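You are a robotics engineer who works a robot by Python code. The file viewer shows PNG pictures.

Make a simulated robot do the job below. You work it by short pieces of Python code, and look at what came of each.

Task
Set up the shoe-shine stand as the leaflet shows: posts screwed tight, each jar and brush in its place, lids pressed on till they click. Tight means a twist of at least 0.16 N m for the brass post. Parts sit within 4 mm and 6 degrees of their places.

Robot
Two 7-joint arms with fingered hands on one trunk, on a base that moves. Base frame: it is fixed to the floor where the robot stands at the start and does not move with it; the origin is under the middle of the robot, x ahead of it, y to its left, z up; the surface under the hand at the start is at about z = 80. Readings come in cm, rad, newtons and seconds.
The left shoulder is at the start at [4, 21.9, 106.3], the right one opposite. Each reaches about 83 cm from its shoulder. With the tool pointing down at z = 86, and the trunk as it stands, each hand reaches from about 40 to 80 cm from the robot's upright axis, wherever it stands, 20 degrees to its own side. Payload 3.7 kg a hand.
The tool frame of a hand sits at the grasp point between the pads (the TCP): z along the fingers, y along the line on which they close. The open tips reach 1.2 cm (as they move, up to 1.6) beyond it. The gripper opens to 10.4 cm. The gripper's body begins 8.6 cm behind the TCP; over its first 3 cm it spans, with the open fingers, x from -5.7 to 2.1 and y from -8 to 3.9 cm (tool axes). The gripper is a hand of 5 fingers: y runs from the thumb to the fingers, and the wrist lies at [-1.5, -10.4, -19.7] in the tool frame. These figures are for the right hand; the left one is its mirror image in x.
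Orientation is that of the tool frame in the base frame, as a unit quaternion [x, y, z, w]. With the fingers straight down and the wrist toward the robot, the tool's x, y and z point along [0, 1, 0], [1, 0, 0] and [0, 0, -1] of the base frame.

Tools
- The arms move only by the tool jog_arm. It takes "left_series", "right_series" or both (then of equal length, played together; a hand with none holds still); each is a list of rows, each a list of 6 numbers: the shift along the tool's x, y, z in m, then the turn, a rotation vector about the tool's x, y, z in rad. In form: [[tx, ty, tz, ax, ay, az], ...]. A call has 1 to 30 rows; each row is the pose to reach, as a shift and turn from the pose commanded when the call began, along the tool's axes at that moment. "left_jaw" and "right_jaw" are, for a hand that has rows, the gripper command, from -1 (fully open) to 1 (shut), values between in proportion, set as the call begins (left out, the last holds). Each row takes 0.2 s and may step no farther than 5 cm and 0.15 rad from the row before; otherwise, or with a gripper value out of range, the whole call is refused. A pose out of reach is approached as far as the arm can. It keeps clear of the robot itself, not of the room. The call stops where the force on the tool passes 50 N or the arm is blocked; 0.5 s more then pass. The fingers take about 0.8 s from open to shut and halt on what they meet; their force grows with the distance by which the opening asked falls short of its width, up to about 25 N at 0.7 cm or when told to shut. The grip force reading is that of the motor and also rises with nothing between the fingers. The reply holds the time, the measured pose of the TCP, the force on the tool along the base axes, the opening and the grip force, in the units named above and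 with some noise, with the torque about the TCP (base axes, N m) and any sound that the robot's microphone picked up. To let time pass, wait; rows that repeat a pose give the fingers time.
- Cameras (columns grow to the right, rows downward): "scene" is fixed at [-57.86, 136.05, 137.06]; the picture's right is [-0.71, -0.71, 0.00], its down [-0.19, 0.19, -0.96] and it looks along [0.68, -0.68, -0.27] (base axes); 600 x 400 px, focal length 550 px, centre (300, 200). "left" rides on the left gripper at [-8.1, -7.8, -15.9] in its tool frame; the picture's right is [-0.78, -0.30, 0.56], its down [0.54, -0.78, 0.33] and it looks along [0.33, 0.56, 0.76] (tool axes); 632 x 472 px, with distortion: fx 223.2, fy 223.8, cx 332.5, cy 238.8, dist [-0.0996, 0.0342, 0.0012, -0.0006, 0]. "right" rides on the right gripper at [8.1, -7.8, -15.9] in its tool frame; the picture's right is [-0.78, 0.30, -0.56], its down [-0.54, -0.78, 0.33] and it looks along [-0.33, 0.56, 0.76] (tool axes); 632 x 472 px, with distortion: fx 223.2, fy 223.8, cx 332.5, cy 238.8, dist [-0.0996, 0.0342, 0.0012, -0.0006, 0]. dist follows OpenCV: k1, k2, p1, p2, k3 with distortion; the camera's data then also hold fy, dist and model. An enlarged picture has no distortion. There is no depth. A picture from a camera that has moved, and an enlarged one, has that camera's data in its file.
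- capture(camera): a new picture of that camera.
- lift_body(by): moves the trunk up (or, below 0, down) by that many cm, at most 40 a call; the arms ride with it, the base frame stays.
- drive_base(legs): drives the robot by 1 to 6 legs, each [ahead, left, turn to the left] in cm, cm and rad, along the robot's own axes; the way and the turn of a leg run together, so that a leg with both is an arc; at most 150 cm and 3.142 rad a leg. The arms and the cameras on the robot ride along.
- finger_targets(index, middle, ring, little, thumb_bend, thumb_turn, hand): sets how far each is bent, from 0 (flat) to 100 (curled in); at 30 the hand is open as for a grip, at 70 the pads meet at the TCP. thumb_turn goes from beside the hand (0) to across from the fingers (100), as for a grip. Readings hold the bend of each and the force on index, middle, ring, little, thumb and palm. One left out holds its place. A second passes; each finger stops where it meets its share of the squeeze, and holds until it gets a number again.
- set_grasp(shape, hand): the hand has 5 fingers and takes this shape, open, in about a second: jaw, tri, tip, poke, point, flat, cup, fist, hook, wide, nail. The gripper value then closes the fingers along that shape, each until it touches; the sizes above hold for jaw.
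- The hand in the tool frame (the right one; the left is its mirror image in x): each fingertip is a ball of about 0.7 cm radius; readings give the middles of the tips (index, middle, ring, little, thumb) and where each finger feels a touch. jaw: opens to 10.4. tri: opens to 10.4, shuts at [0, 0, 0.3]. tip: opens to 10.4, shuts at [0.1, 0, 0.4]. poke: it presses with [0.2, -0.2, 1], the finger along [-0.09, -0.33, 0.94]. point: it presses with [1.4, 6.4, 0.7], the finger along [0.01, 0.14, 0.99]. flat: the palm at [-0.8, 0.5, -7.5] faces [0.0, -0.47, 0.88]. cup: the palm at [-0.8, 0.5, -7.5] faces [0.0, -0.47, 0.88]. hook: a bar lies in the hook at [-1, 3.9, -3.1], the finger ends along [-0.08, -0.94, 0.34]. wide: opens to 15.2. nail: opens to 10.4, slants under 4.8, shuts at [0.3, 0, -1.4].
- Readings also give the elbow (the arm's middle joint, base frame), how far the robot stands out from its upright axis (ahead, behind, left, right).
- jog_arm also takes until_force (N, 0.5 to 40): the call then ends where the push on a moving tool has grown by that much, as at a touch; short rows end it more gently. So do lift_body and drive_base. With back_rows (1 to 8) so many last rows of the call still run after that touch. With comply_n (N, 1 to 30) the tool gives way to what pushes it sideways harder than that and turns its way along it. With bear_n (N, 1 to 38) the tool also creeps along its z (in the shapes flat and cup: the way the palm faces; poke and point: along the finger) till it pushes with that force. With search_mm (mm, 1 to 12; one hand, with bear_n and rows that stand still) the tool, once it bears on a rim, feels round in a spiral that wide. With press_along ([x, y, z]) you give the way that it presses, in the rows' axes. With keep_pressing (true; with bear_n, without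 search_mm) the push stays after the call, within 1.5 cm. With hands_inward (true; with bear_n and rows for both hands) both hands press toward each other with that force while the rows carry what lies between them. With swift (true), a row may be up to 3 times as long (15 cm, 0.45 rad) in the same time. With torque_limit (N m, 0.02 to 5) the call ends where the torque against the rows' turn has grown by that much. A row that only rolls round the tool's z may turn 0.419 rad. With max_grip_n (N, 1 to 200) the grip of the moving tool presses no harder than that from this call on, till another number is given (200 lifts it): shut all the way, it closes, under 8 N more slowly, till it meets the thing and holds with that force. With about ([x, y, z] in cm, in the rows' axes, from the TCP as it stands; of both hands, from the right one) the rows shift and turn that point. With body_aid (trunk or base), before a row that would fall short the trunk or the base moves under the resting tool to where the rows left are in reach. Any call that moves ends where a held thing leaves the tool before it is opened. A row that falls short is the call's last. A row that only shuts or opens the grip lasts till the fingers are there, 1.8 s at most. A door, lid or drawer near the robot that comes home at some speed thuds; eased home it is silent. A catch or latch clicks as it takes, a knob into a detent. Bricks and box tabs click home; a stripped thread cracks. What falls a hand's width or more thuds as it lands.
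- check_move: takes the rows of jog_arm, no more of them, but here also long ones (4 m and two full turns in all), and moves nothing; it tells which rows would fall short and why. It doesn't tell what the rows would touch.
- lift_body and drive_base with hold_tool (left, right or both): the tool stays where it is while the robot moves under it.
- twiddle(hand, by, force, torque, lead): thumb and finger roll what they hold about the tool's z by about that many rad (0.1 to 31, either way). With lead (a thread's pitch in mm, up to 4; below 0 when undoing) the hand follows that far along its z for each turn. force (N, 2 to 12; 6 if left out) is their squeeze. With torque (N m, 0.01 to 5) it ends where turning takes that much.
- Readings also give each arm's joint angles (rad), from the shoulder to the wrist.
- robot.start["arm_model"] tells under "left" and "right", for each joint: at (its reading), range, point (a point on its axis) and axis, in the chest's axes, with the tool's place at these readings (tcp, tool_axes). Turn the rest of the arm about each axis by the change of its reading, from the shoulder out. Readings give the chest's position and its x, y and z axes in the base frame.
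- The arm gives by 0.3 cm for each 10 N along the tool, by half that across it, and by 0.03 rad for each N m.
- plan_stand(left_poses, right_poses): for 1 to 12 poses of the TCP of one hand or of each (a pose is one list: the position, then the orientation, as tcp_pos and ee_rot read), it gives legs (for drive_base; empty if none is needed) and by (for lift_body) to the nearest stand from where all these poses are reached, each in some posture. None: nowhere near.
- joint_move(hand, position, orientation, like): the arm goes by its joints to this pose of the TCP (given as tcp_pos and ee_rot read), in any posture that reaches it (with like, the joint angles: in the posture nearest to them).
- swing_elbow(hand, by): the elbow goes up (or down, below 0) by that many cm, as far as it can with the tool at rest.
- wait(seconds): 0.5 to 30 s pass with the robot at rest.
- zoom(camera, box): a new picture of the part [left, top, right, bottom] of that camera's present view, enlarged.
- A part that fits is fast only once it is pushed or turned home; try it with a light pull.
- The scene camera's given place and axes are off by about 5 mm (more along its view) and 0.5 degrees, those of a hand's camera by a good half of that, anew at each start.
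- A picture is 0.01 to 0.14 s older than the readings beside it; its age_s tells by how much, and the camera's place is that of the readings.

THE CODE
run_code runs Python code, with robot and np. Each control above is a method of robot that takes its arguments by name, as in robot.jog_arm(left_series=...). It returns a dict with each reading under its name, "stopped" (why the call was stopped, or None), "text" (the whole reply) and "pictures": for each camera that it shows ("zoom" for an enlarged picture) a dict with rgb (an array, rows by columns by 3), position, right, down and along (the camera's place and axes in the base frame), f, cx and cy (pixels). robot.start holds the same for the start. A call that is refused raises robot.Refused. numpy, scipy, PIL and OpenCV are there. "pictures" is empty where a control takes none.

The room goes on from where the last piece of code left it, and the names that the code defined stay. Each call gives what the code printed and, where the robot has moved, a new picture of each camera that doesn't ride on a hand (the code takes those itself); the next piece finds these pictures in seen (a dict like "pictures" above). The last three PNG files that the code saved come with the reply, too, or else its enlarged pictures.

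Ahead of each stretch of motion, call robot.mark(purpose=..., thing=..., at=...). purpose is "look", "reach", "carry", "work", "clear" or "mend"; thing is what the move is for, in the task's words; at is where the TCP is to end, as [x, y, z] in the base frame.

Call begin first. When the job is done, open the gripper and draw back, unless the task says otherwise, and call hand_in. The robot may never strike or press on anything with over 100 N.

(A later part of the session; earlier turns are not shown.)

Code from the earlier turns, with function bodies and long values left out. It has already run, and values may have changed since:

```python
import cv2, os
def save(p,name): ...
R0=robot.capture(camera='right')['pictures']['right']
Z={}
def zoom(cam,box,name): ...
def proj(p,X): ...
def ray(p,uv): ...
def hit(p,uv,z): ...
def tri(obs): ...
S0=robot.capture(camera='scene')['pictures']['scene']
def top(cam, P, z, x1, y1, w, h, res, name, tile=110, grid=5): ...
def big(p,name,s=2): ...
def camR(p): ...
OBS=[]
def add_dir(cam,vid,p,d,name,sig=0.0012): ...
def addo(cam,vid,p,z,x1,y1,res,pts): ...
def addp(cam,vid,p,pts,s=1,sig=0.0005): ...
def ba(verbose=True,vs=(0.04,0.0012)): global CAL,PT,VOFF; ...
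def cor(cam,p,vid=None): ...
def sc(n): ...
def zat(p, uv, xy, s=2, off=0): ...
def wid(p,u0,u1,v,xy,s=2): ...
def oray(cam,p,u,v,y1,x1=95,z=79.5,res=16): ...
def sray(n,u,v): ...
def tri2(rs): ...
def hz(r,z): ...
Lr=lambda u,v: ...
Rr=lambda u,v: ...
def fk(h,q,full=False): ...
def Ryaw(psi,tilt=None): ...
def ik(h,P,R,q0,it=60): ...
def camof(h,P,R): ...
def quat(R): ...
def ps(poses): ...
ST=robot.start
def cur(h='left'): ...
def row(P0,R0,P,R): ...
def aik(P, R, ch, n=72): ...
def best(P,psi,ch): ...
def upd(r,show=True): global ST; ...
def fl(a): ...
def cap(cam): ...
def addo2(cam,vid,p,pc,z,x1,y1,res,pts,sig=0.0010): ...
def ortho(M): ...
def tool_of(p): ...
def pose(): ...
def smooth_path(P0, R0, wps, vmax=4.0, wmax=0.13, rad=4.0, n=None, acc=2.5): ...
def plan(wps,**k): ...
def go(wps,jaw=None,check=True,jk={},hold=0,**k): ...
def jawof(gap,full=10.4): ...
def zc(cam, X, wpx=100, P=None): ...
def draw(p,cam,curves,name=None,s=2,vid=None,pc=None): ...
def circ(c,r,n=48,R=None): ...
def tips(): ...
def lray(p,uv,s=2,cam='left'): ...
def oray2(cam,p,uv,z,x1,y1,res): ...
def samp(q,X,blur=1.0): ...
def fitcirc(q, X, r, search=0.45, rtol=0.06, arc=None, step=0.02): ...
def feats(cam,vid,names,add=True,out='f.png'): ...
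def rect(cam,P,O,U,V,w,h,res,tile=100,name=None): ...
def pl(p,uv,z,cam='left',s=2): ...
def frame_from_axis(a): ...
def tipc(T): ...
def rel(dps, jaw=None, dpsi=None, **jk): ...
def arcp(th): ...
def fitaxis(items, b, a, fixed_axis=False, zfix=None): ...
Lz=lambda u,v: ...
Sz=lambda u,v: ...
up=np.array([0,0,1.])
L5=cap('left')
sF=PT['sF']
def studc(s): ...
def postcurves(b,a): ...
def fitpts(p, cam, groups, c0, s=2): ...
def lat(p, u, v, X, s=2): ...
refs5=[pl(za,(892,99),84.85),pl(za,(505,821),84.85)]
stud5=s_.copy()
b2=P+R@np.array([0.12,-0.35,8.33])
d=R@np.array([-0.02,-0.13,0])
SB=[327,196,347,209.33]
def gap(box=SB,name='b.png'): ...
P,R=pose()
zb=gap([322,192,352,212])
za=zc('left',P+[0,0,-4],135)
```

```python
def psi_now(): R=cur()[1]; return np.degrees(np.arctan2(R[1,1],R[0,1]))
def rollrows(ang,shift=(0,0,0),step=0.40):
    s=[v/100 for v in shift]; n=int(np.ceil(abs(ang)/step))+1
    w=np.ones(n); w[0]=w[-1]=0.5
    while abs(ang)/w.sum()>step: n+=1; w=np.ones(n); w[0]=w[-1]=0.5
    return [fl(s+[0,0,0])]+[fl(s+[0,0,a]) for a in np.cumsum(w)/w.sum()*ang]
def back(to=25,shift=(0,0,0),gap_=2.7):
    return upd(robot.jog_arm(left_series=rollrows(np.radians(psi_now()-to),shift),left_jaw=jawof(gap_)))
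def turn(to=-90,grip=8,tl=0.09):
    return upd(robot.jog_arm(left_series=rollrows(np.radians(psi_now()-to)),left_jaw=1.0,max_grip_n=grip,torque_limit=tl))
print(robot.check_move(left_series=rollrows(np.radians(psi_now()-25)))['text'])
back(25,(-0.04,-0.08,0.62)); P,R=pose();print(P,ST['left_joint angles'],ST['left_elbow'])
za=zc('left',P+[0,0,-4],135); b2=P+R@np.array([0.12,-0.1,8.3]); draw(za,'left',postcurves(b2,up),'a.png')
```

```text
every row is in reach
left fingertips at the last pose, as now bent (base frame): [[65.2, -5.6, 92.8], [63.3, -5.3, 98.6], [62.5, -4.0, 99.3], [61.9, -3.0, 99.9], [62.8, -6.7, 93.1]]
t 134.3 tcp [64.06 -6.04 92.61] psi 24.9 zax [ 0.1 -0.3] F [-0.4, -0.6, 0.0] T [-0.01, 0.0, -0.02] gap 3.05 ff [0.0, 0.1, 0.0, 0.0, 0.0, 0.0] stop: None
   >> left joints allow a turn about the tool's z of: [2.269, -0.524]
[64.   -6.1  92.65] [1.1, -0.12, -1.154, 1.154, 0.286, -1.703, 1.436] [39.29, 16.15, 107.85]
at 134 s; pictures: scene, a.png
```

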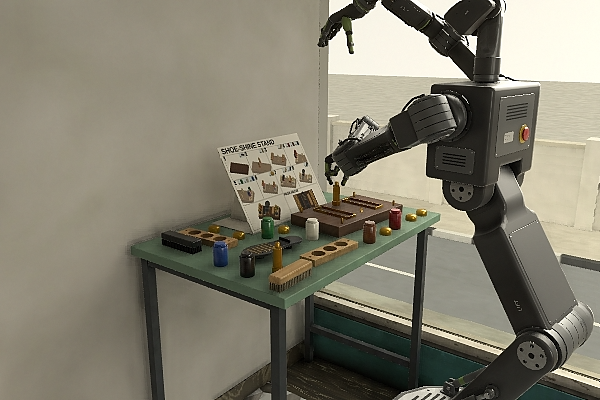

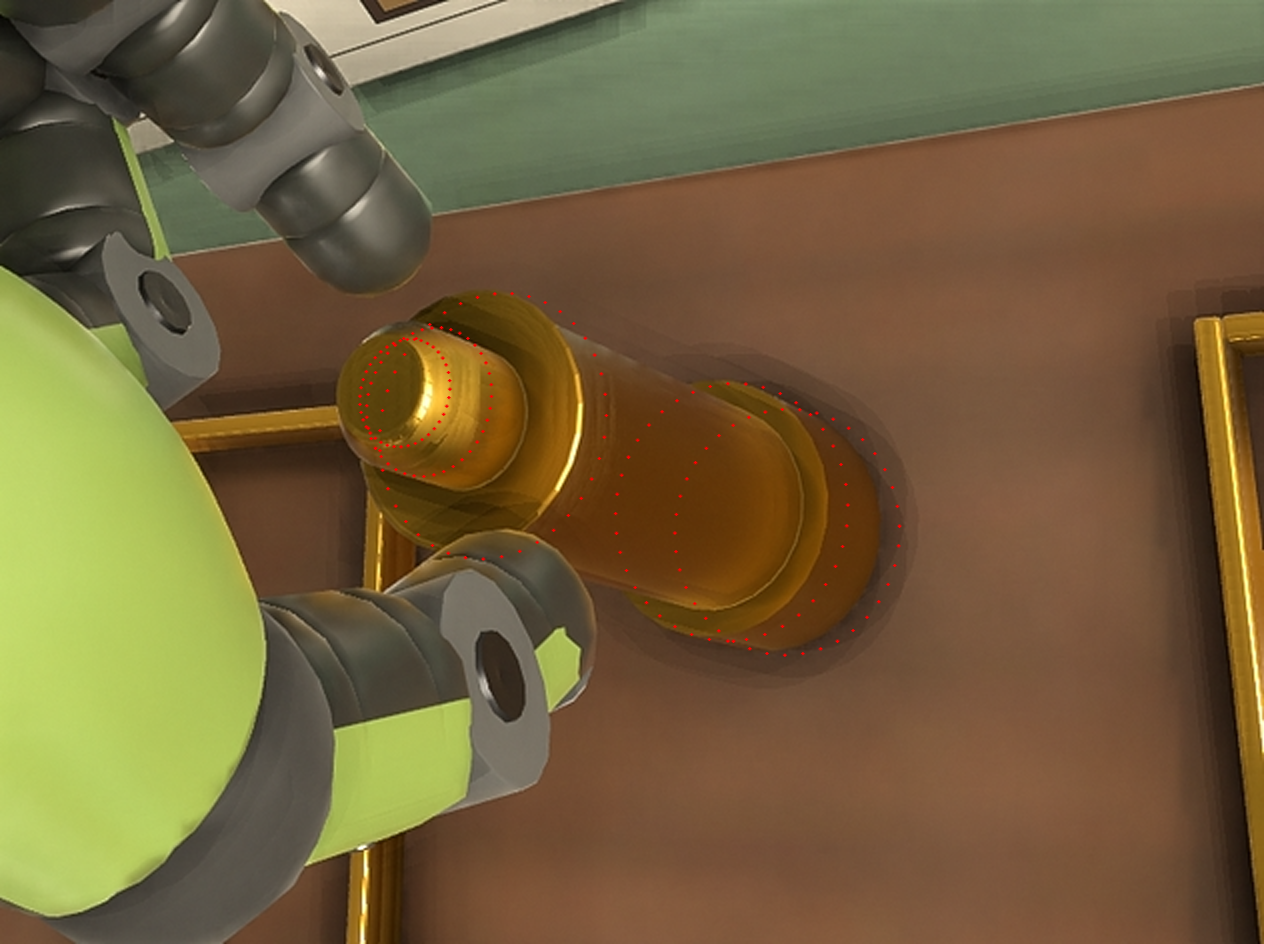

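```python
turn(); print(ST['left_touch'],ST['left_fingertips'][0],ST['left_fingertips'][4],ST['left_joint angles'])
P,R=pose();print(P)
zb=gap([322,192,352,212]); za=zc('left',P+[0,0,-4],135); b2=P+R@np.array([0.12,-0.1,8.3]); draw(za,'left',postcurves(b2,up),'a.png')
```

```text
t 137.7 tcp [63.98 -6.01 92.58] psi -90.1 zax [-0.2 -0.6] F [1.3, 0.2, -0.3] T [-0.01, -0.02, 0.02] gap 0.89 ff [2.7, 0.0, 0.1, 0.0, 2.9, 0.0] stop: None
   >> left joints allow a turn about the tool's z of: [0.175, -2.618]
[[0.01, 0.69, 0.35], None, None, None, [0.08, -0.75, 0.3]] [-0.19, 1.26, 0.43] [0.0, -1.32, 0.3] [1.283, 0.068, -1.255, 0.819, 1.691, -1.176, -0.976]
[63.92 -6.07 92.77]
at 138 s; pictures: scene, b.png, a.png
```

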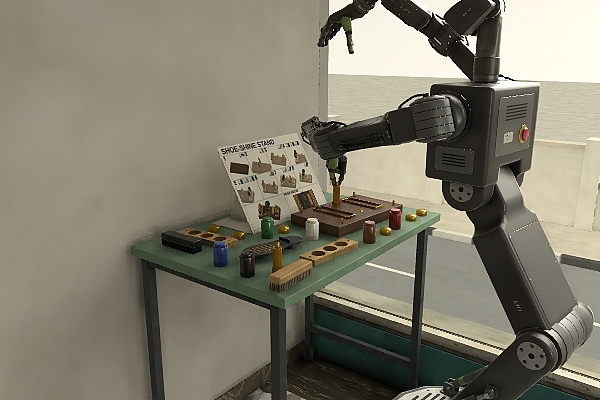

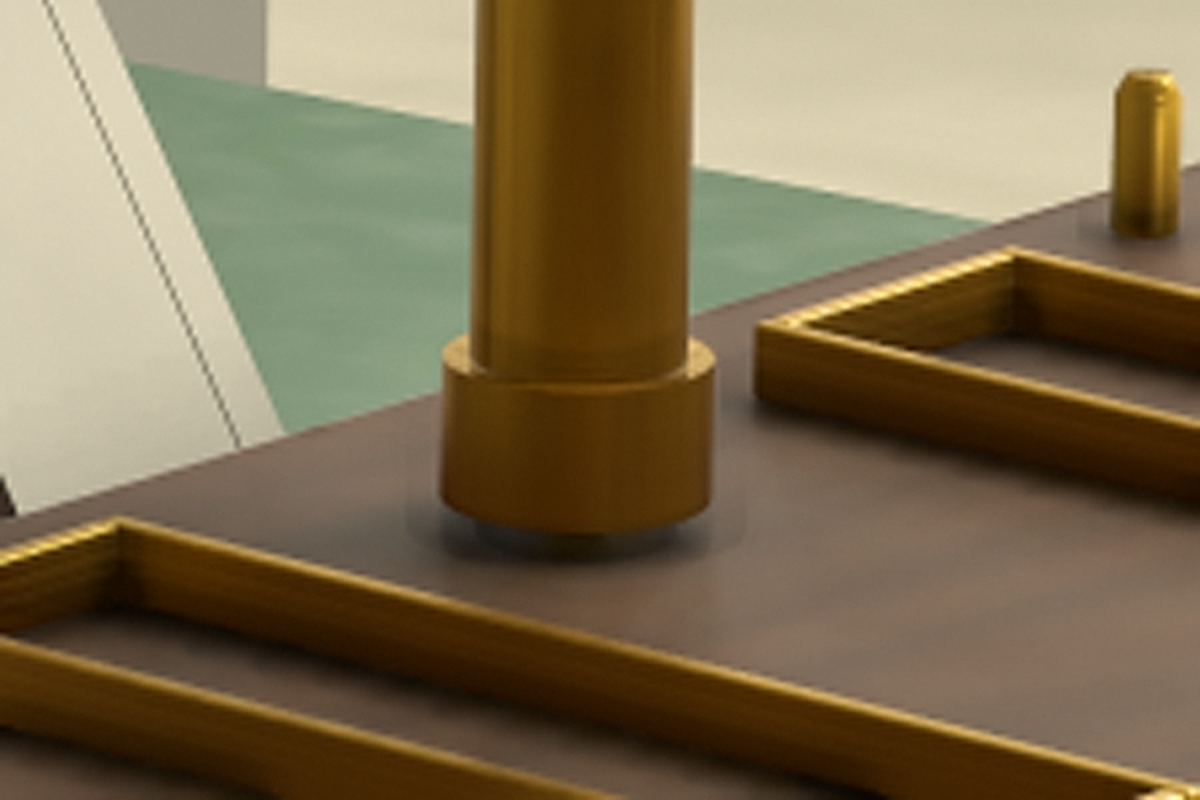

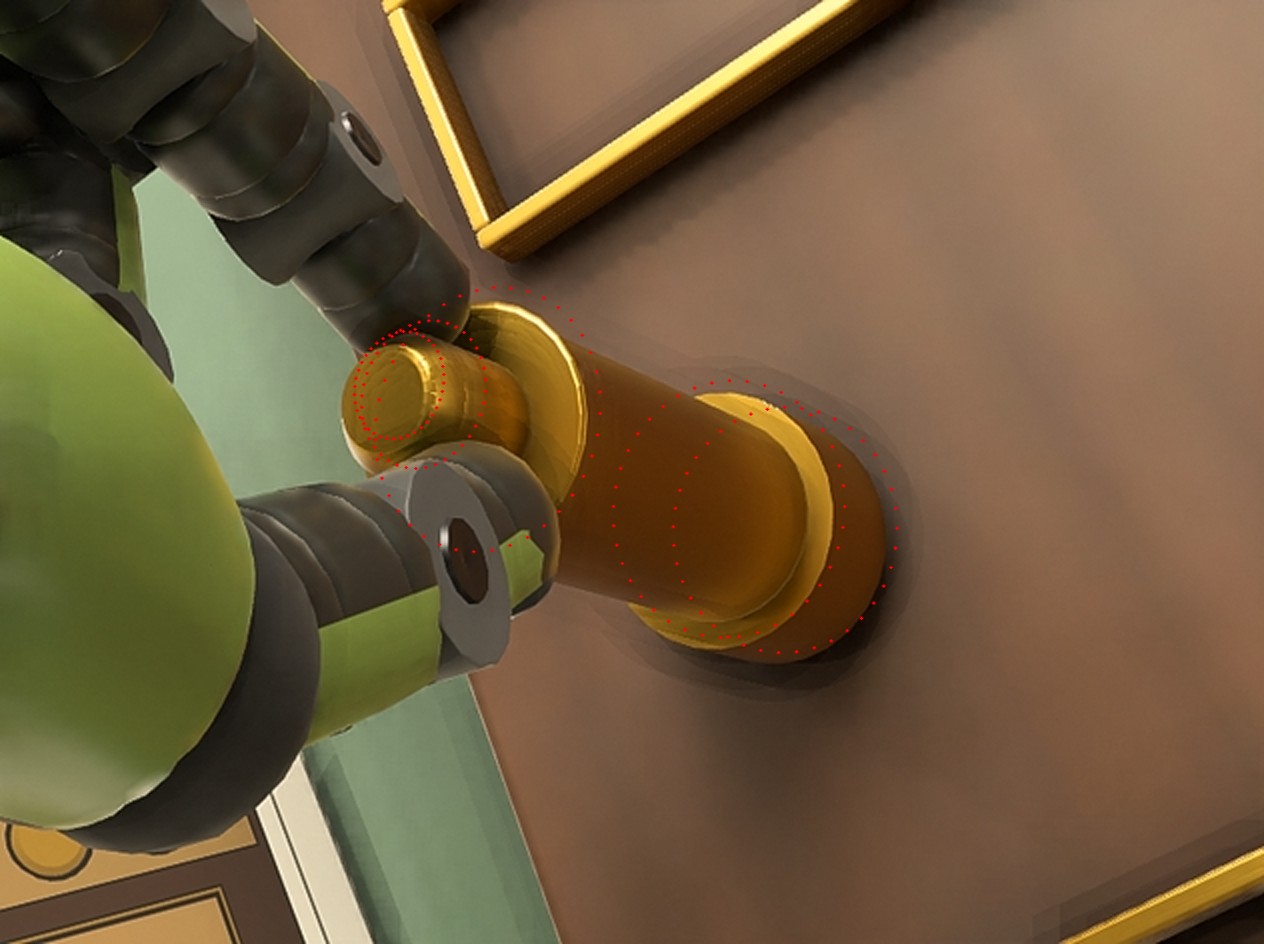

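```python
def g2(z): return cv2.resize(cv2.cvtColor(np.asarray(z['rgb']),cv2.COLOR_RGB2GRAY),None,fx=2,fy=2,interpolation=cv2.INTER_CUBIC).astype(np.float32)
tmpl=g2(zb)[370:420,470:690].copy()
def sunk():
    z=robot.zoom(camera='scene',box=[322,192,352,212])['pictures']['zoom']; m=cv2.matchTemplate(g2(z)[350:480,470:690],tmpl,cv2.TM_CCOEFF_NORMED)[:,0]; return (m.argmax()-20)/87.,m.max()
for i in range(8):
    back(25,(0.03 if i==0 else 0,0,0.04)); r=turn(grip=9); s=sunk(); print('  sunk',s,ST['left_touch'][0],ST['left_touch'][4])
    if r['stopped'] or s[0]>0.31: break
zb=gap([322,192,352,212])
```

```text
t 140.8 tcp [64.1  -5.97 92.66] psi 24.7 zax [ 0.  -0.4] F [-1.2, -0.3, 0.2] T [-0.03, -0.01, -0.02] gap 2.79 ff [0.0, 0.1, 0.0, 0.1, 0.0, 0.0] stop: None
   >> left joints allow a turn about the tool's z of: [2.269, -0.524]
t 143.6 tcp [64.08 -6.   92.7 ] psi -89.5 zax [-0.1 -0.3] F [0.2, 0.2, 0.7] T [0.04, -0.02, 0.04] gap 0.91 ff [6.6, 0.0, 0.1, 0.0, 8.7, 0.1] stop: None
   >> left joints allow a turn about the tool's z of: [0.175, -2.618]
  sunk (np.float64(0.034482758620689655), np.float32(0.9501764)) [0.0, 0.84, 0.37] [0.1, -0.6, 0.27]
t 146.4 tcp [64.09 -6.   92.67] psi 24.9 zax [ 0.  -0.2] F [-0.2, -0.5, -0.2] T [0.04, -0.04, 0.03] gap 2.8 ff [0.0, 0.0, 0.0, 0.1, 0.0, 0.0] stop: None
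   >> left joints allow a turn about the tool's z of: [2.269, -0.524]
t 149.6 tcp [64.21 -5.89 92.61] psi -90.1 zax [-0.1 -0.5] F [2.5, 1.0, -0.3] T [0.01, -0.06, 0.03] gap 1.04 ff [7.2, 0.0, 0.0, 0.0, 8.7, 0.0] stop: None
   >> left joints allow a turn about the tool's z of: [0.175, -2.618]
  sunk (np.float64(0.06896551724137931), np.float32(0.9776242)) [0.01, 0.79, 0.39] [-0.13, -0.57, 0.25]
t 152.4 tcp [64.12 -5.94 92.62] psi 25.2 zax [ 0.  -0.2] F [0.5, 0.3, -0.7] T [0.01, 0.02, -0.03] gap 2.69 ff [0.0, 0.1, 0.1, 0.0, 0.1, 0.0] stop: None
   >> left joints allow a turn about the tool's z of: [2.269, -0.524]
t 155.4 tcp [64.07 -5.98 92.51] psi -90.0 zax [ 0.  -0.3] F [1.0, 0.2, 0.8] T [0.01, 0.02, 0.03] gap 0.99 ff [7.7, 0.1, 0.1, 0.1, 8.9, 0.0] stop: None
   >> left joints allow a turn about the tool's z of: [0.175, -2.618]
  sunk (np.float64(0.11494252873563218), np.float32(0.9703991)) [0.0, 0.65, 0.43] [0.01, -0.78, 0.24]
t 158.4 tcp [64.07 -5.98 92.46] psi 25.0 zax [-0.1 -0.5] F [0.2, -0.6, 0.3] T [-0.02, 0.04, 0.03] gap 2.64 ff [0.1, 0.0, 0.1, 0.0, 0.1, 0.1] stop: None
   >> left joints allow a turn about the tool's z of: [2.269, -0.524]
t 161.4 tcp [64.06 -6.03 92.37] psi -89.9 zax [ 0.  -0.7] F [0.7, 1.2, 0.3] T [0.01, -0.04, 0.03] gap 0.81 ff [6.5, 0.0, 0.1, 0.0, 8.0, 0.0] stop: None
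   >> left joints allow a turn about the tool's z of: [0.175, -2.618]
  sunk (np.float64(0.14942528735632185), np.float32(0.94796395)) [0.04, 0.74, 0.38] [0.02, -0.8, 0.3]
t 164.6 tcp [64.04 -6.08 92.57] psi 24.7 zax [-0.1 -0.4] F [-1.1, 0.2, 0.1] T [0.01, 0.0, 0.02] gap 2.51 ff [0.0, 0.1, 0.0, 0.0, 0.1, 0.0] stop: None
   >> left joints allow a turn about the tool's z of: [2.269, -0.524]
t 167.5 tcp [64.09 -6.04 92.51] psi -90.0 zax [-0.3 -0.6] F [2.1, -1.1, -1.0] T [0.0, -0.02, 0.07] gap 0.58 ff [9.6, 0.1, 0.1, 0.1, 8.3, 0.1] stop: None
   >> left joints allow a turn about the tool's z of: [0.175, -2.618]
  sunk (np.float64(0.1839080459770115), np.float32(0.9792922)) [-0.19, 0.71, 0.53] [-0.02, -0.69, 0.33]
t 170.5 tcp [64.07 -6.12 92.31] psi 25.2 zax [-0.2 -0.3] F [-0.9, -0.2, -0.2] T [-0.01, -0.01, 0.03] gap 2.5 ff [0.0, 0.0, 0.1, 0.1, 0.1, 0.1] stop: None
   >> left joints allow a turn about the tool's z of: [2.269, -0.524]
t 173.5 tcp [64.11 -6.16 92.29] psi -90.2 zax [-0.1 -0.3] F [2.9, -0.6, 0.1] T [0.01, -0.01, 0.02] gap 0.61 ff [10.0, 0.1, 0.0, 0.0, 8.5, 0.1] stop: None
   >> left joints allow a turn about the tool's z of: [0.175, -2.618]
  sunk (np.float64(0.21839080459770116), np.float32(0.9549469)) [-0.09, 0.68, 0.5] [0.01, -0.64, 0.31]
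t 176.3 tcp [64.09 -6.14 92.3 ] psi 25.3 zax [ 0.  -0.4] F [-0.2, 0.3, -0.7] T [-0.02, 0.01, 0.0] gap 2.83 ff [0.0, 0.0, 0.0, 0.1, 0.0, 0.0] stop: None
   >> left joints allow a turn about the tool's z of: [2.269, -0.524]
t 179.1 tcp [64.08 -6.11 92.27] psi -90.0 zax [ 0.2 -0.3] F [-1.3, 0.8, 0.0] T [0.0, 0.01, 0.05] gap 0.88 ff [7.4, 0.1, 0.1, 0.0, 9.0, 0.0] stop: None
   >> left joints allow a turn about the tool's z of: [0.175, -2.618]
  sunk (np.float64(0.25287356321839083), np.float32(0.9586175)) [0.05, 0.73, 0.49] [0.09, -0.74, 0.32]
t 182.1 tcp [64.03 -6.03 92.24] psi 24.8 zax [ 0.1 -0.5] F [-0.5, -0.5, -0.8] T [0.02, 0.04, 0.01] gap 2.57 ff [0.0, 0.0, 0.0, 0.0, 0.1, 0.0] stop: None
   >> left joints allow a turn about the tool's z of: [2.269, -0.524]
t 185.2 tcp [64.06 -6.01 92.2 ] psi -89.9 zax [-0.3 -0.3] F [1.4, 0.9, 0.3] T [0.03, 0.0, 0.03] gap 0.82 ff [7.7, 0.1, 0.1, 0.1, 8.6, 0.1] stop: None
   >> left joints allow a turn about the tool's z of: [0.175, -2.618]
  sunk (np.float64(0.2988505747126437), np.float32(0.9604574)) [-0.12, 0.73, 0.31] [-0.09, -0.64, 0.27]
at 185 s; pictures: scene, b.png
```

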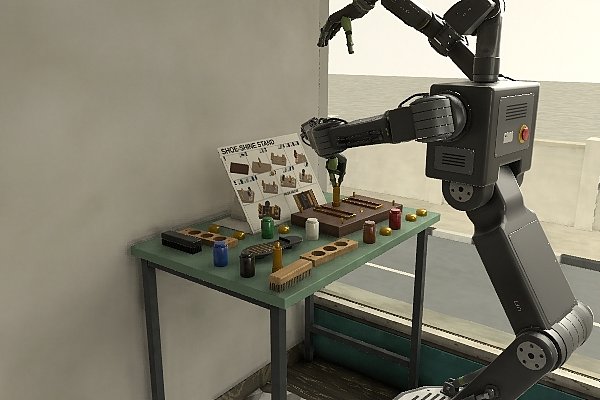

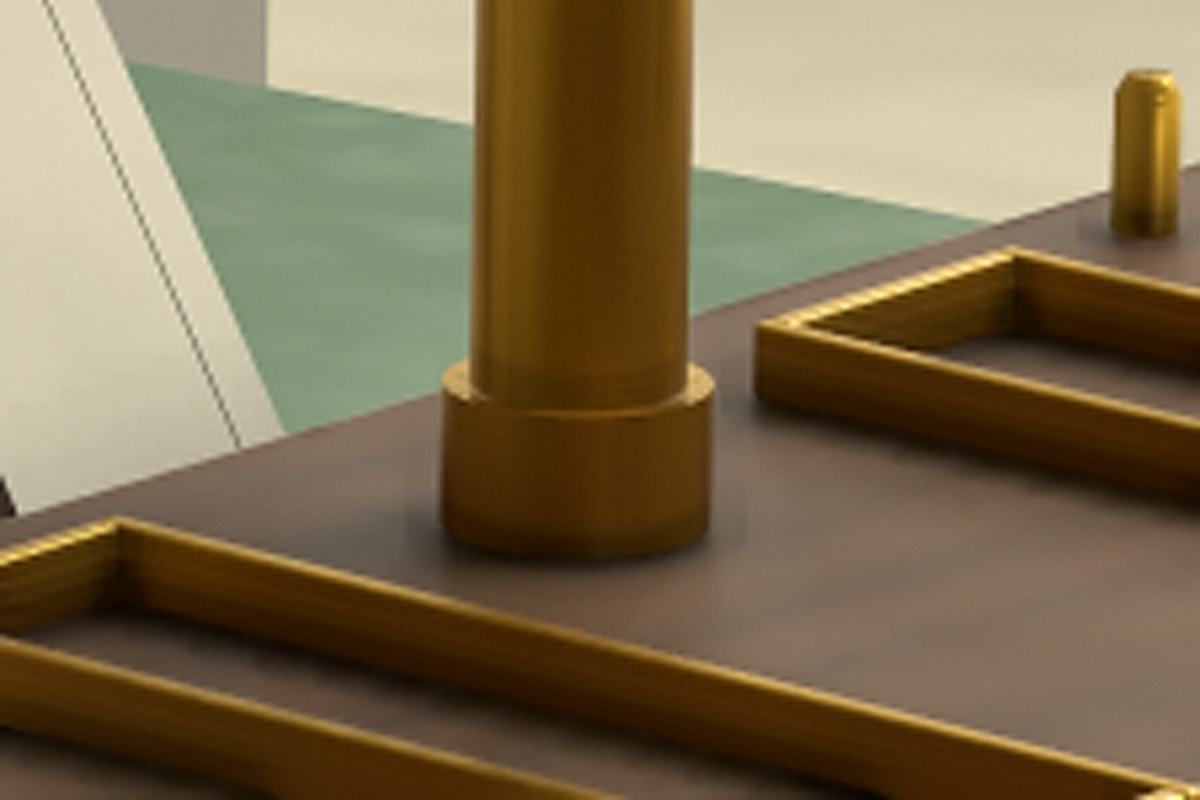

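```python
back(25,(0,0,0.03))
r=upd(robot.jog_arm(left_series=rollrows(np.radians(psi_now()+90),step=0.16),left_jaw=1.0,max_grip_n=20,torque_limit=0.13)); print(sunk(),ST['left_touch'],ST['left_grip_force'])
```

```text
t 188.5 tcp [64.   -6.   92.22] psi 24.9 zax [ 0.1 -0.2] F [0.5, 0.3, -0.7] T [0.0, -0.01, 0.0] gap 2.63 ff [0.0, 0.0, 0.1, 0.0, 0.1, 0.1] stop: None
   >> left joints allow a turn about the tool's z of: [2.269, -0.524]
t 192.8 tcp [64.07 -6.03 92.19] psi -90.1 zax [-0.1 -0.5] F [1.1, -1.1, -1.0] T [-0.05, 0.02, 0.03] gap 0.72 ff [19.7, 0.0, 0.1, 0.0, 18.4, 0.0] stop: None
   >> left joints allow a turn about the tool's z of: [0.175, -2.618]
(np.float64(0.3333333333333333), np.float32(0.94372016)) [[-0.15, 0.67, 0.47], None, None, None, [-0.14, -0.64, 0.32]] 20.2
at 193 s; pictures: scene, 424_zoom.png
```

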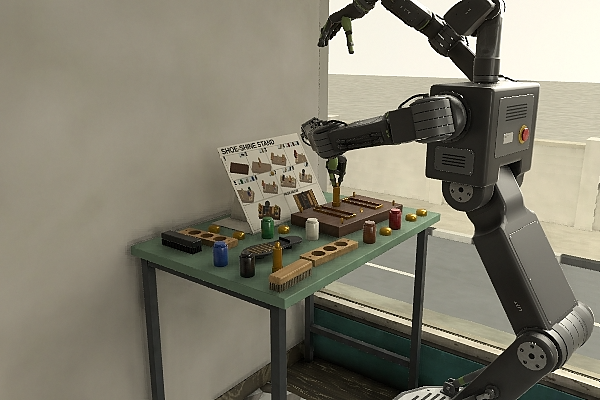

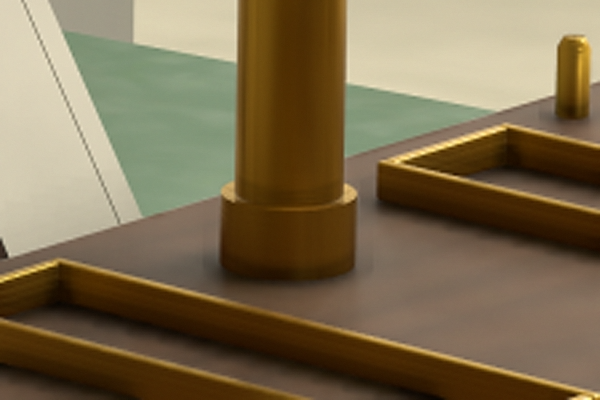

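```python
back(25,(0,0,0.0))
r=upd(robot.jog_arm(left_series=rollrows(np.radians(psi_now()+90),step=0.16),left_jaw=1.0,max_grip_n=25,torque_limit=0.13)); print(sunk(),ST['left_touch'],ST['left_grip_force'])
```

```text
t 195.6 tcp [64.1  -6.05 92.38] psi 25.2 zax [ 0.3 -0.2] F [-0.9, -0.8, 0.2] T [0.03, -0.03, 0.01] gap 2.69 ff [0.1, 0.0, 0.0, 0.0, 0.1, 0.1] stop: None
   >> left joints allow a turn about the tool's z of: [2.269, -0.524]
t 199.8 tcp [63.6  -6.41 92.31] psi -90.1 zax [-0.3 -0.9] F [-5.4, -4.2, 0.4] T [-0.06, 0.04, 0.02] gap 0.13 ff [0.0, 0.0, 0.0, 0.0, 8.1, 0.0] stop: None
   >> left joints allow a turn about the tool's z of: [0.175, -2.618]
(np.float64(0.3448275862068966), np.float32(0.8966646)) [None, None, None, None, [-0.35, -0.27, 0.3]] 10.2
at 200 s; pictures: scene, 428_zoom.png
```

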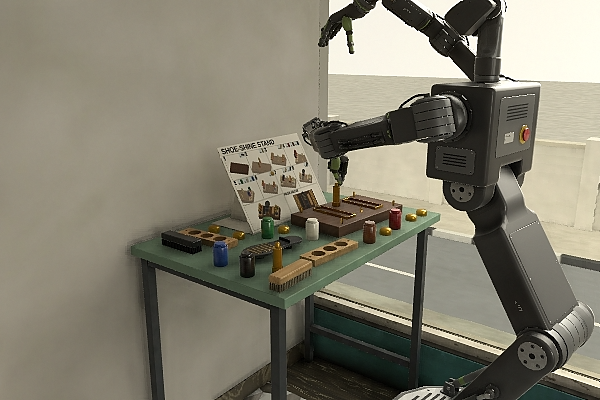

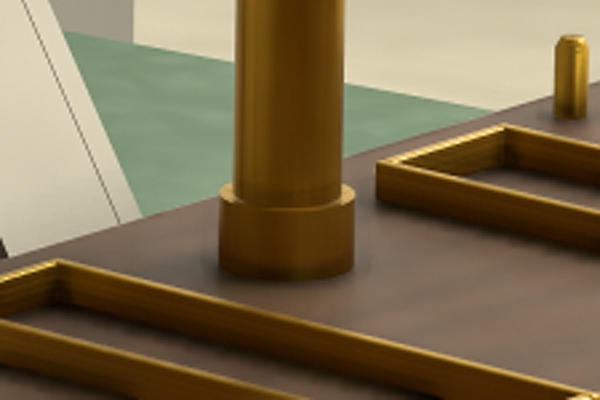

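```python
P,R=pose();print(P,ST['left_fingertips']); za=zc('left',P+[0,0,-3],135); big(za,'a.png'); zb=zc('scene',P+[0,0,-2],50); big(zb,'b.png')
```

```text
[63.74 -6.61 92.52] [[-0.07, 0.93, 0.39], [0.85, -0.45, -4.81], [2.52, -0.66, -5.53], [3.58, -0.89, -6.29], [-0.71, 0.13, 0.04]]
at 200 s; pictures: a.png, b.png
```

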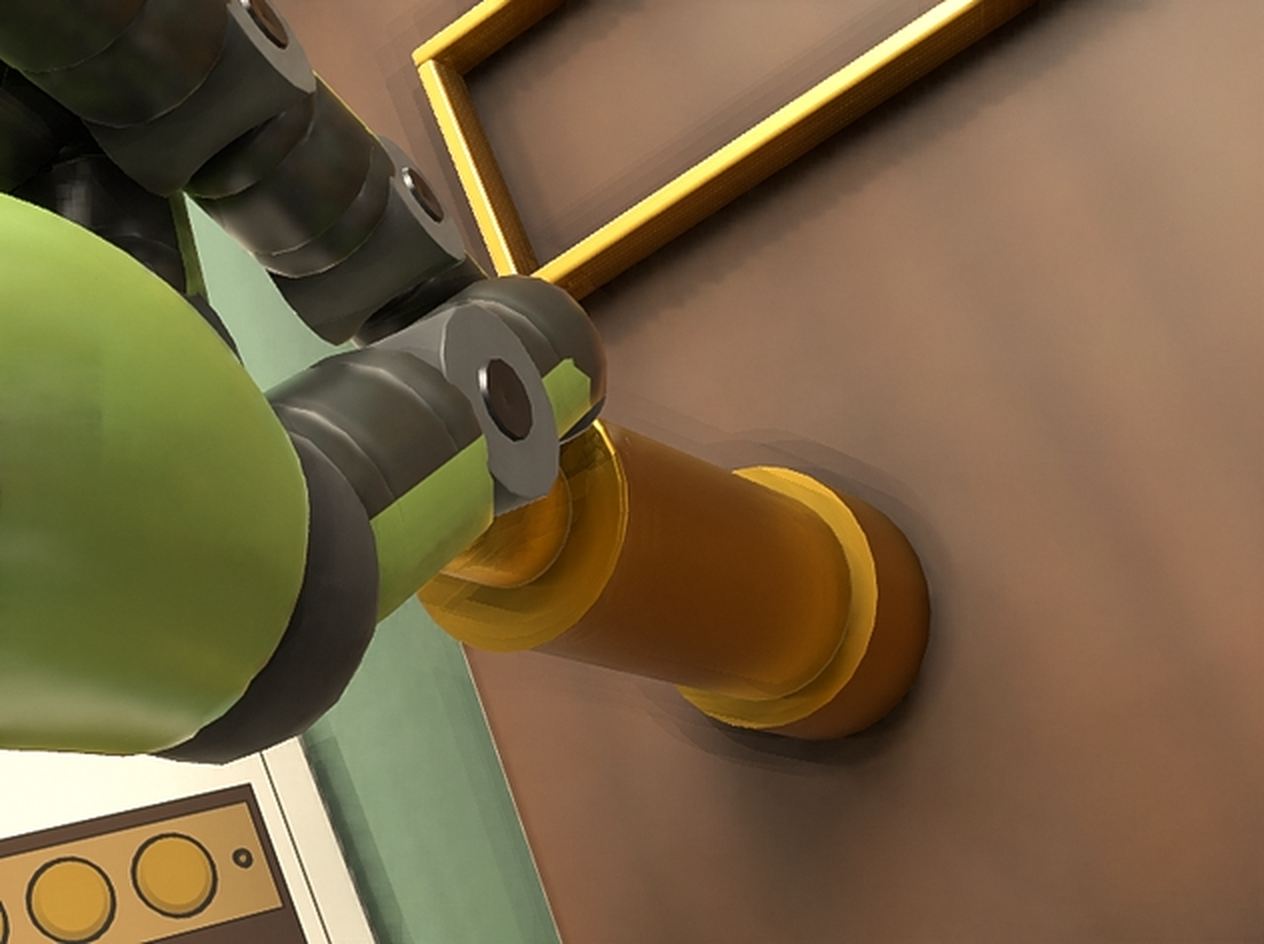

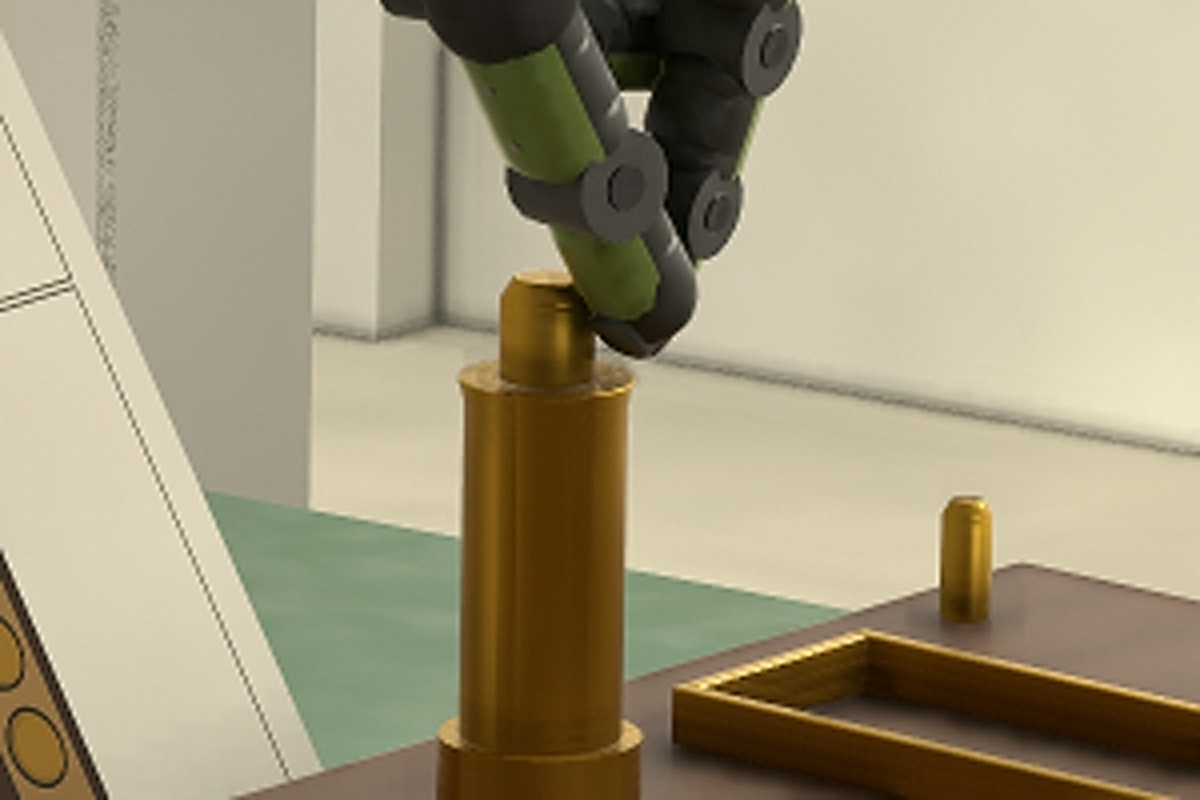

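```python
robot.mark(purpose='work',thing='tighten the first brass post with a three-finger grip',at=[64.0,-5.9,90.2])
rel([[-0.25,-0.2,0.3],[-0.35,-0.3,1.2],[-0.2,-0.1,2.0],[0,0.1,2.3]],max_grip_n=5)
upd(robot.set_grasp(shape='tri',hand='left')); print(ST['left_fingertips'])
P,R=pose();print(P)
za=zc('left',[64,-5.9,90],170); sp=np.array([64.05,-5.95,84.0]); draw(za,'left',postcurves(sp,up),'a.png'); zb=zc('scene',[64,-5.9,91],70); draw(zb,'scene',postcurves(sp,up),'b.png')
```

```text
t 201.1 tcp [63.79 -6.36 93.78] psi -90.0 zax [ 0.  -0.3] F [0.0, 0.4, 0.0] T [0.0, 0.01, -0.04] gap 0.0 ff [0.0, 0.0, 0.1, 0.0, 0.1, 0.1] stop: stopped in row 4 (left hand): the held thing left the tool; the commanded pose is now the measured one
   >> left joints allow a turn about the tool's z of: [0.349, -2.618] | stopped in row 4 (left hand): the held thing left the tool; the commanded pose is now the measured one
t 202.0 tcp [63.75 -6.38 93.73] psi -90.0 zax [-0.1 -0.3] F [-0.3, 0.5, -0.4] T [-0.03, 0.0, -0.04] gap 9.54 ff [0.0, 0.0, 0.1, 0.0, 0.1, 0.0] stop: None
[[-0.77, 4.98, 0.5], [0.9, 5.64, 0.42], [2.55, -0.7, -5.6], [3.54, -0.73, -6.28], [-0.09, -5.55, 0.2]]
[63.75 -6.51 93.78]
at 205 s; pictures: scene, a.png, b.png
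```

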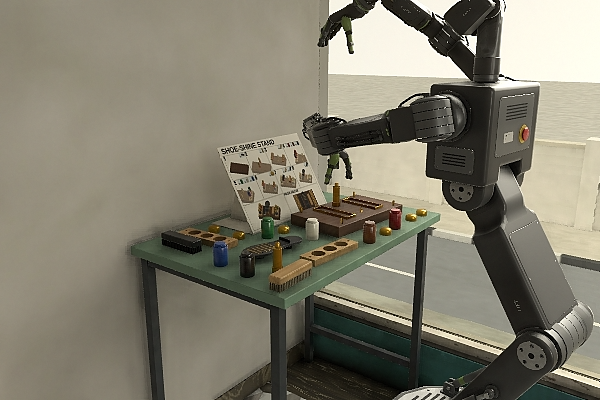

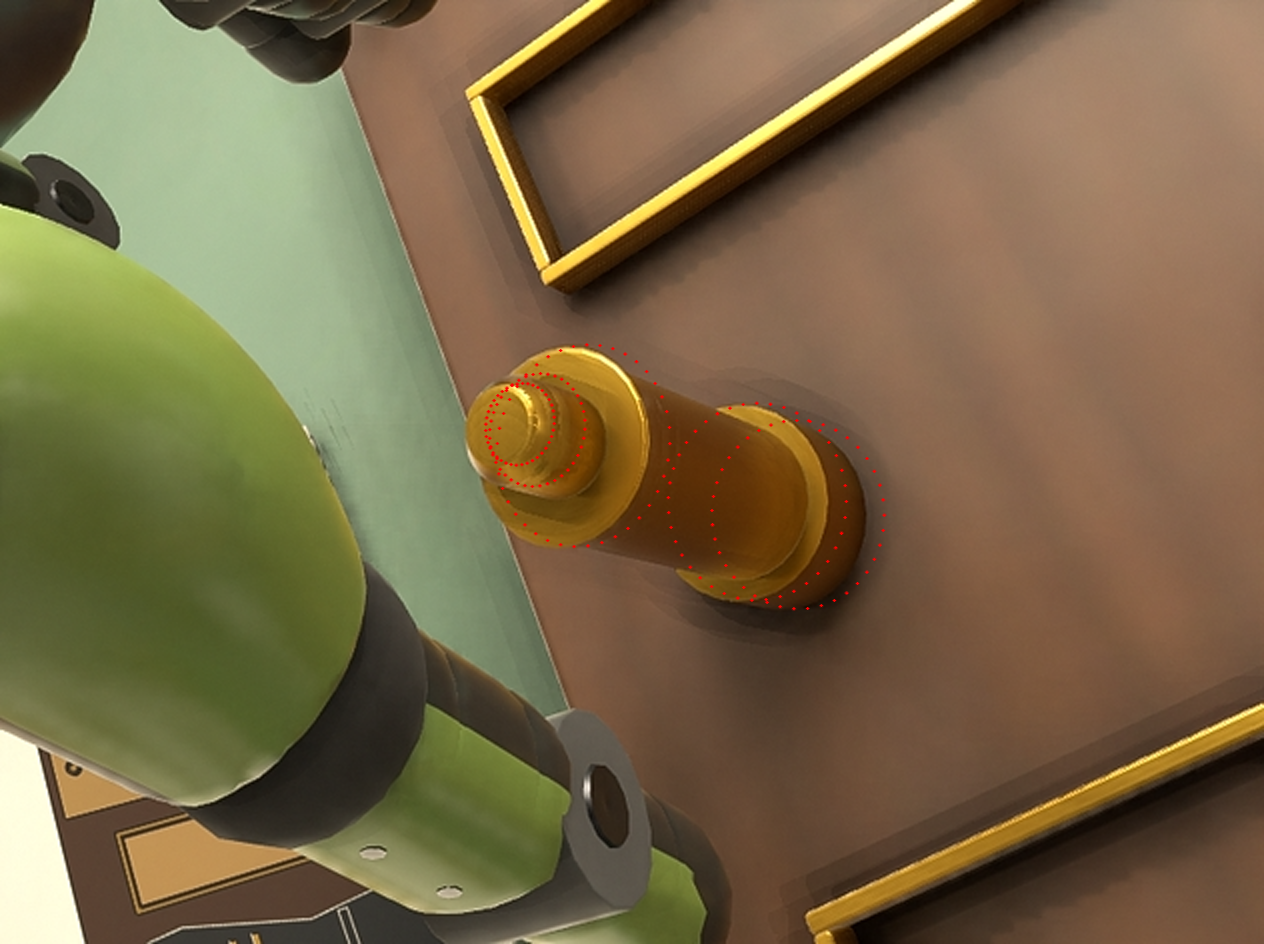

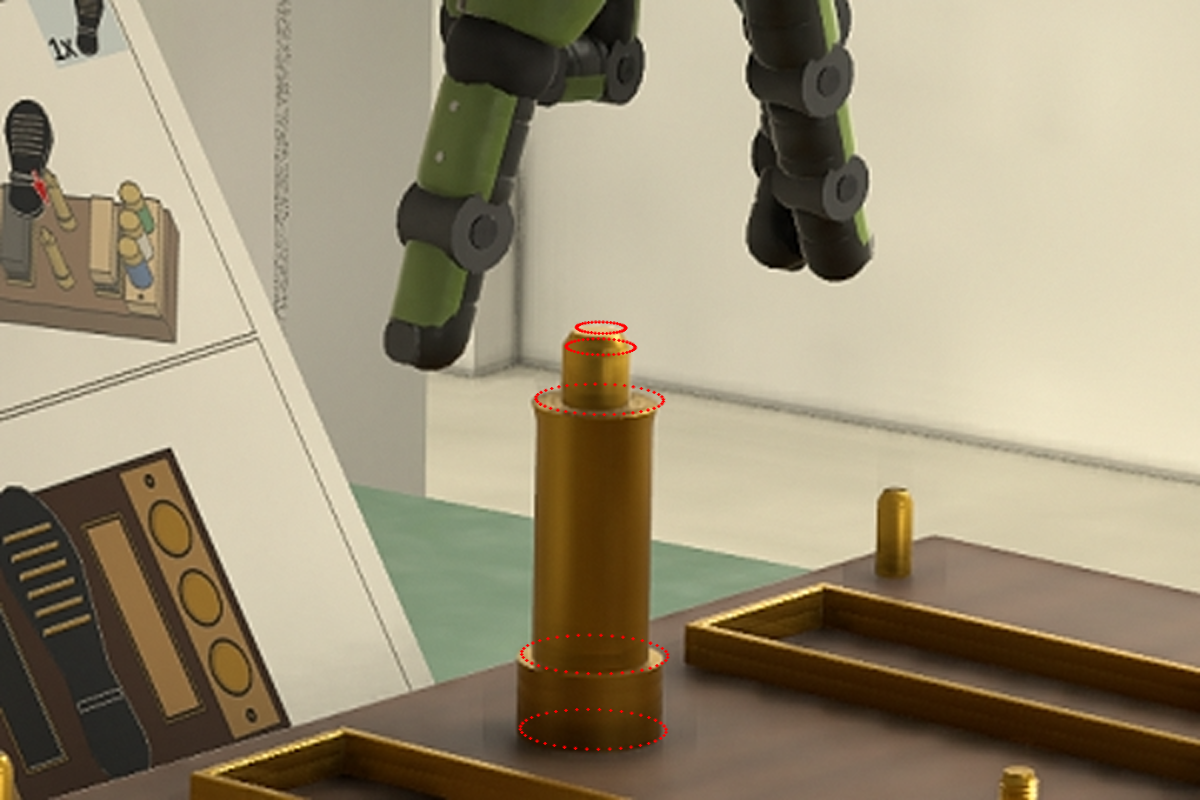

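```python
def addz(cam,vid,z,pts,s=2,sig=0.0005):
    for n,uv in pts.items(): add_dir(cam,vid,z,ray(z,np.array(uv,float)/s),n,sig)
def addX(cam,vid,P,pts,sig=0.0005):
    q=cor(cam,P)
    for n,X in pts.items(): d=X-q['position']; OBS.append((cam,vid,np.array(P['position'],float),camR(P),camR(q).T@d/np.linalg.norm(d),n,sig))
addX('left','L5',L5,dict(fR_FL=refs5[0],fL_FR=refs5[1],sFb=stud5))
addz('left','L7',za,dict(fR_FL=(542,274),fR_FR=(465,94),fL_FR=(806,919)))
addp('scene','S',Z['sc'],dict(fR_FL=(682,177),fR_FR=(778,146),fL_FR=(444,247),sFb=(615,249)),2)
addo('right','R0',R0,79.5,95,62,16,dict(fR_FL=(1202,427),fR_FR=(1286,426),fL_FR=(1006,431)))
PAX=np.array([64.1,-6.0]); xv=Ryaw(5)[:,0]
tg=np.r_[PAX-0.12*xv[:2],90.2]
go([(tg+[0,0,2.6],-25),(tg,5)],jaw=jawof(5.2),vmax=3.2,rad=1.5,jk=dict(max_grip_n=200))
print(ST['left_fingertips']);P,R=pose();print(P)
za=zc('left',[64,-5.9,88],170); draw(za,'left',postcurves(np.r_[PAX,83.95],up)+[(t,(0,255,255)) for t in tips()[[0,1,4]]],'a.png'); zb=zc('scene',[64,-5.9,91],70); big(zb,'b.png')
```

```text
t 211.0 tcp [64.16 -6.03 90.25] psi 5.1 zax [ 0.  -0.2] F [0.1, 0.1, 0.3] T [0.01, 0.03, -0.01] gap 5.11 ff [0.0, 0.0, 0.1, 0.0, 0.1, 0.1] stop: None
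   >> left joints allow a turn about the tool's z of: [1.92, -0.873]
[[-0.91, 3.27, 0.4], [0.87, 3.32, 0.36], [2.54, -0.76, -5.52], [3.64, -0.82, -6.09], [0.02, -3.42, 0.28]]
[63.98 -6.11 90.28]
at 211 s; pictures: scene, a.png, b.png
```

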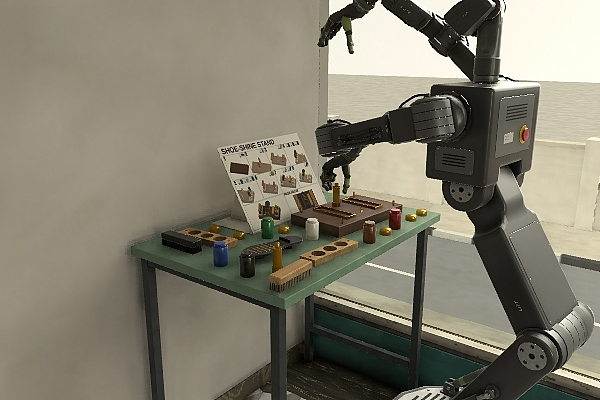

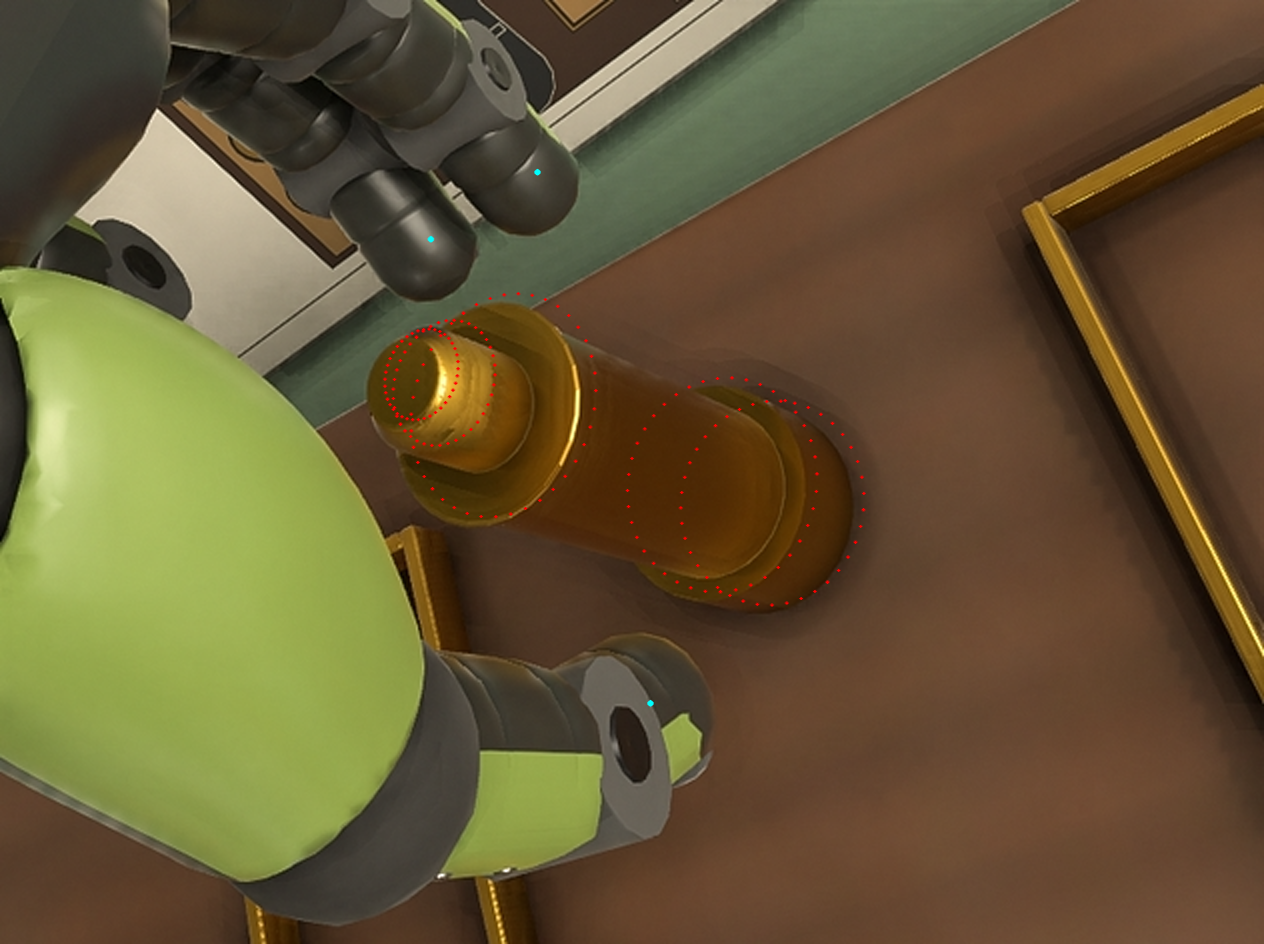

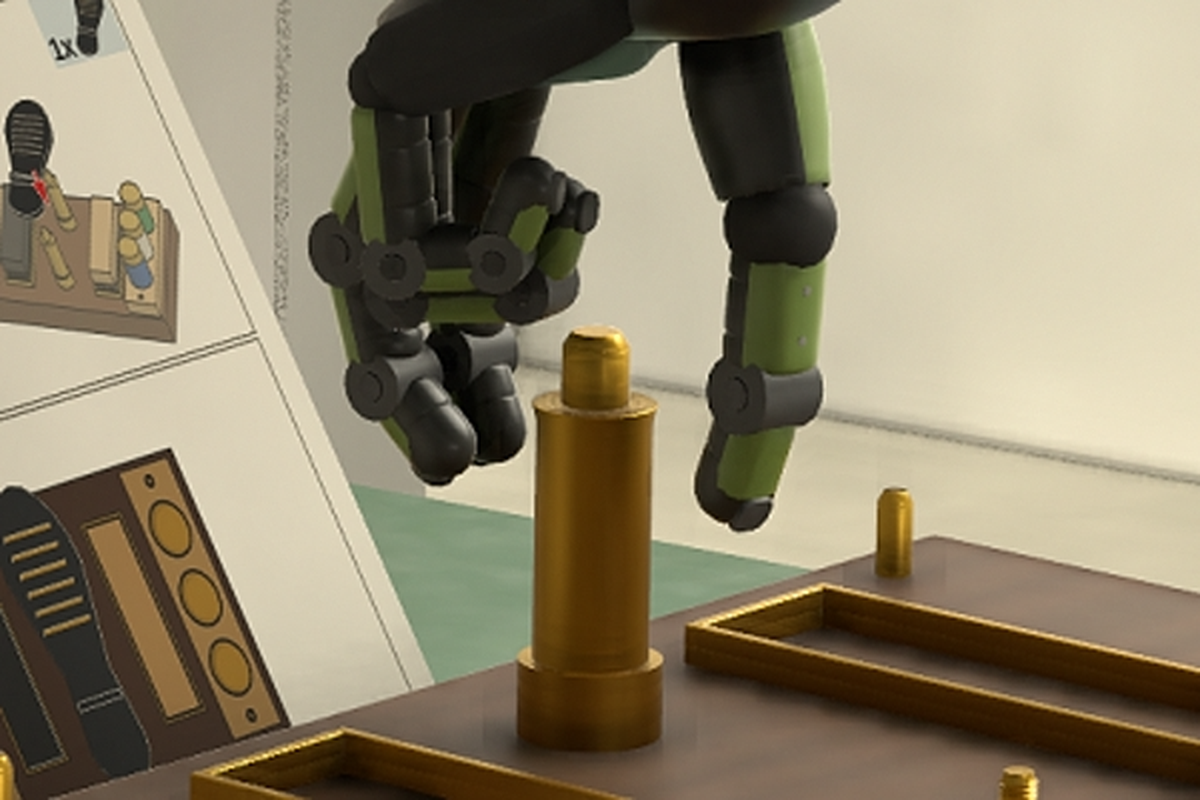

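```python
addz('left','L8',za,dict(fR_FL=(1023,211)))
upd(robot.jog_arm(left_series=[[0.0012,0,0,0,0,0]]*3,left_jaw=1.0,max_grip_n=200)); print(ST['left_touch'],ST['left_grip_force'])
upd(robot.jog_arm(left_series=[[0,0,0,0,0,0.055*i] for i in range(1,27)],torque_limit=0.2)); print(ST['left_touch'],ST['left_grip_force'],sunk())
```

```text
t 212.0 tcp [64.06 -5.94 90.07] psi 5.1 zax [ 0.  -0.2] F [0.4, 0.8, -0.2] T [-0.04, 0.0, -0.01] gap 2.76 ff [0.1, 0.0, 0.1, 0.0, 0.1, 0.0] stop: None
   >> left joints allow a turn about the tool's z of: [1.92, -0.873]
Traceback (most recent call last):
  File "code52", line 3, in <module>
    upd(robot.jog_arm(left_series=[[0.0012,0,0,0,0,0]]*3,left_jaw=1.0,max_grip_n=200)); print(ST['left_touch'],ST['left_grip_force'])
                                                                                              ~~^^^^^^^^^^^^^^
KeyError: 'left_touch'
at 212 s; pictures: scene
```

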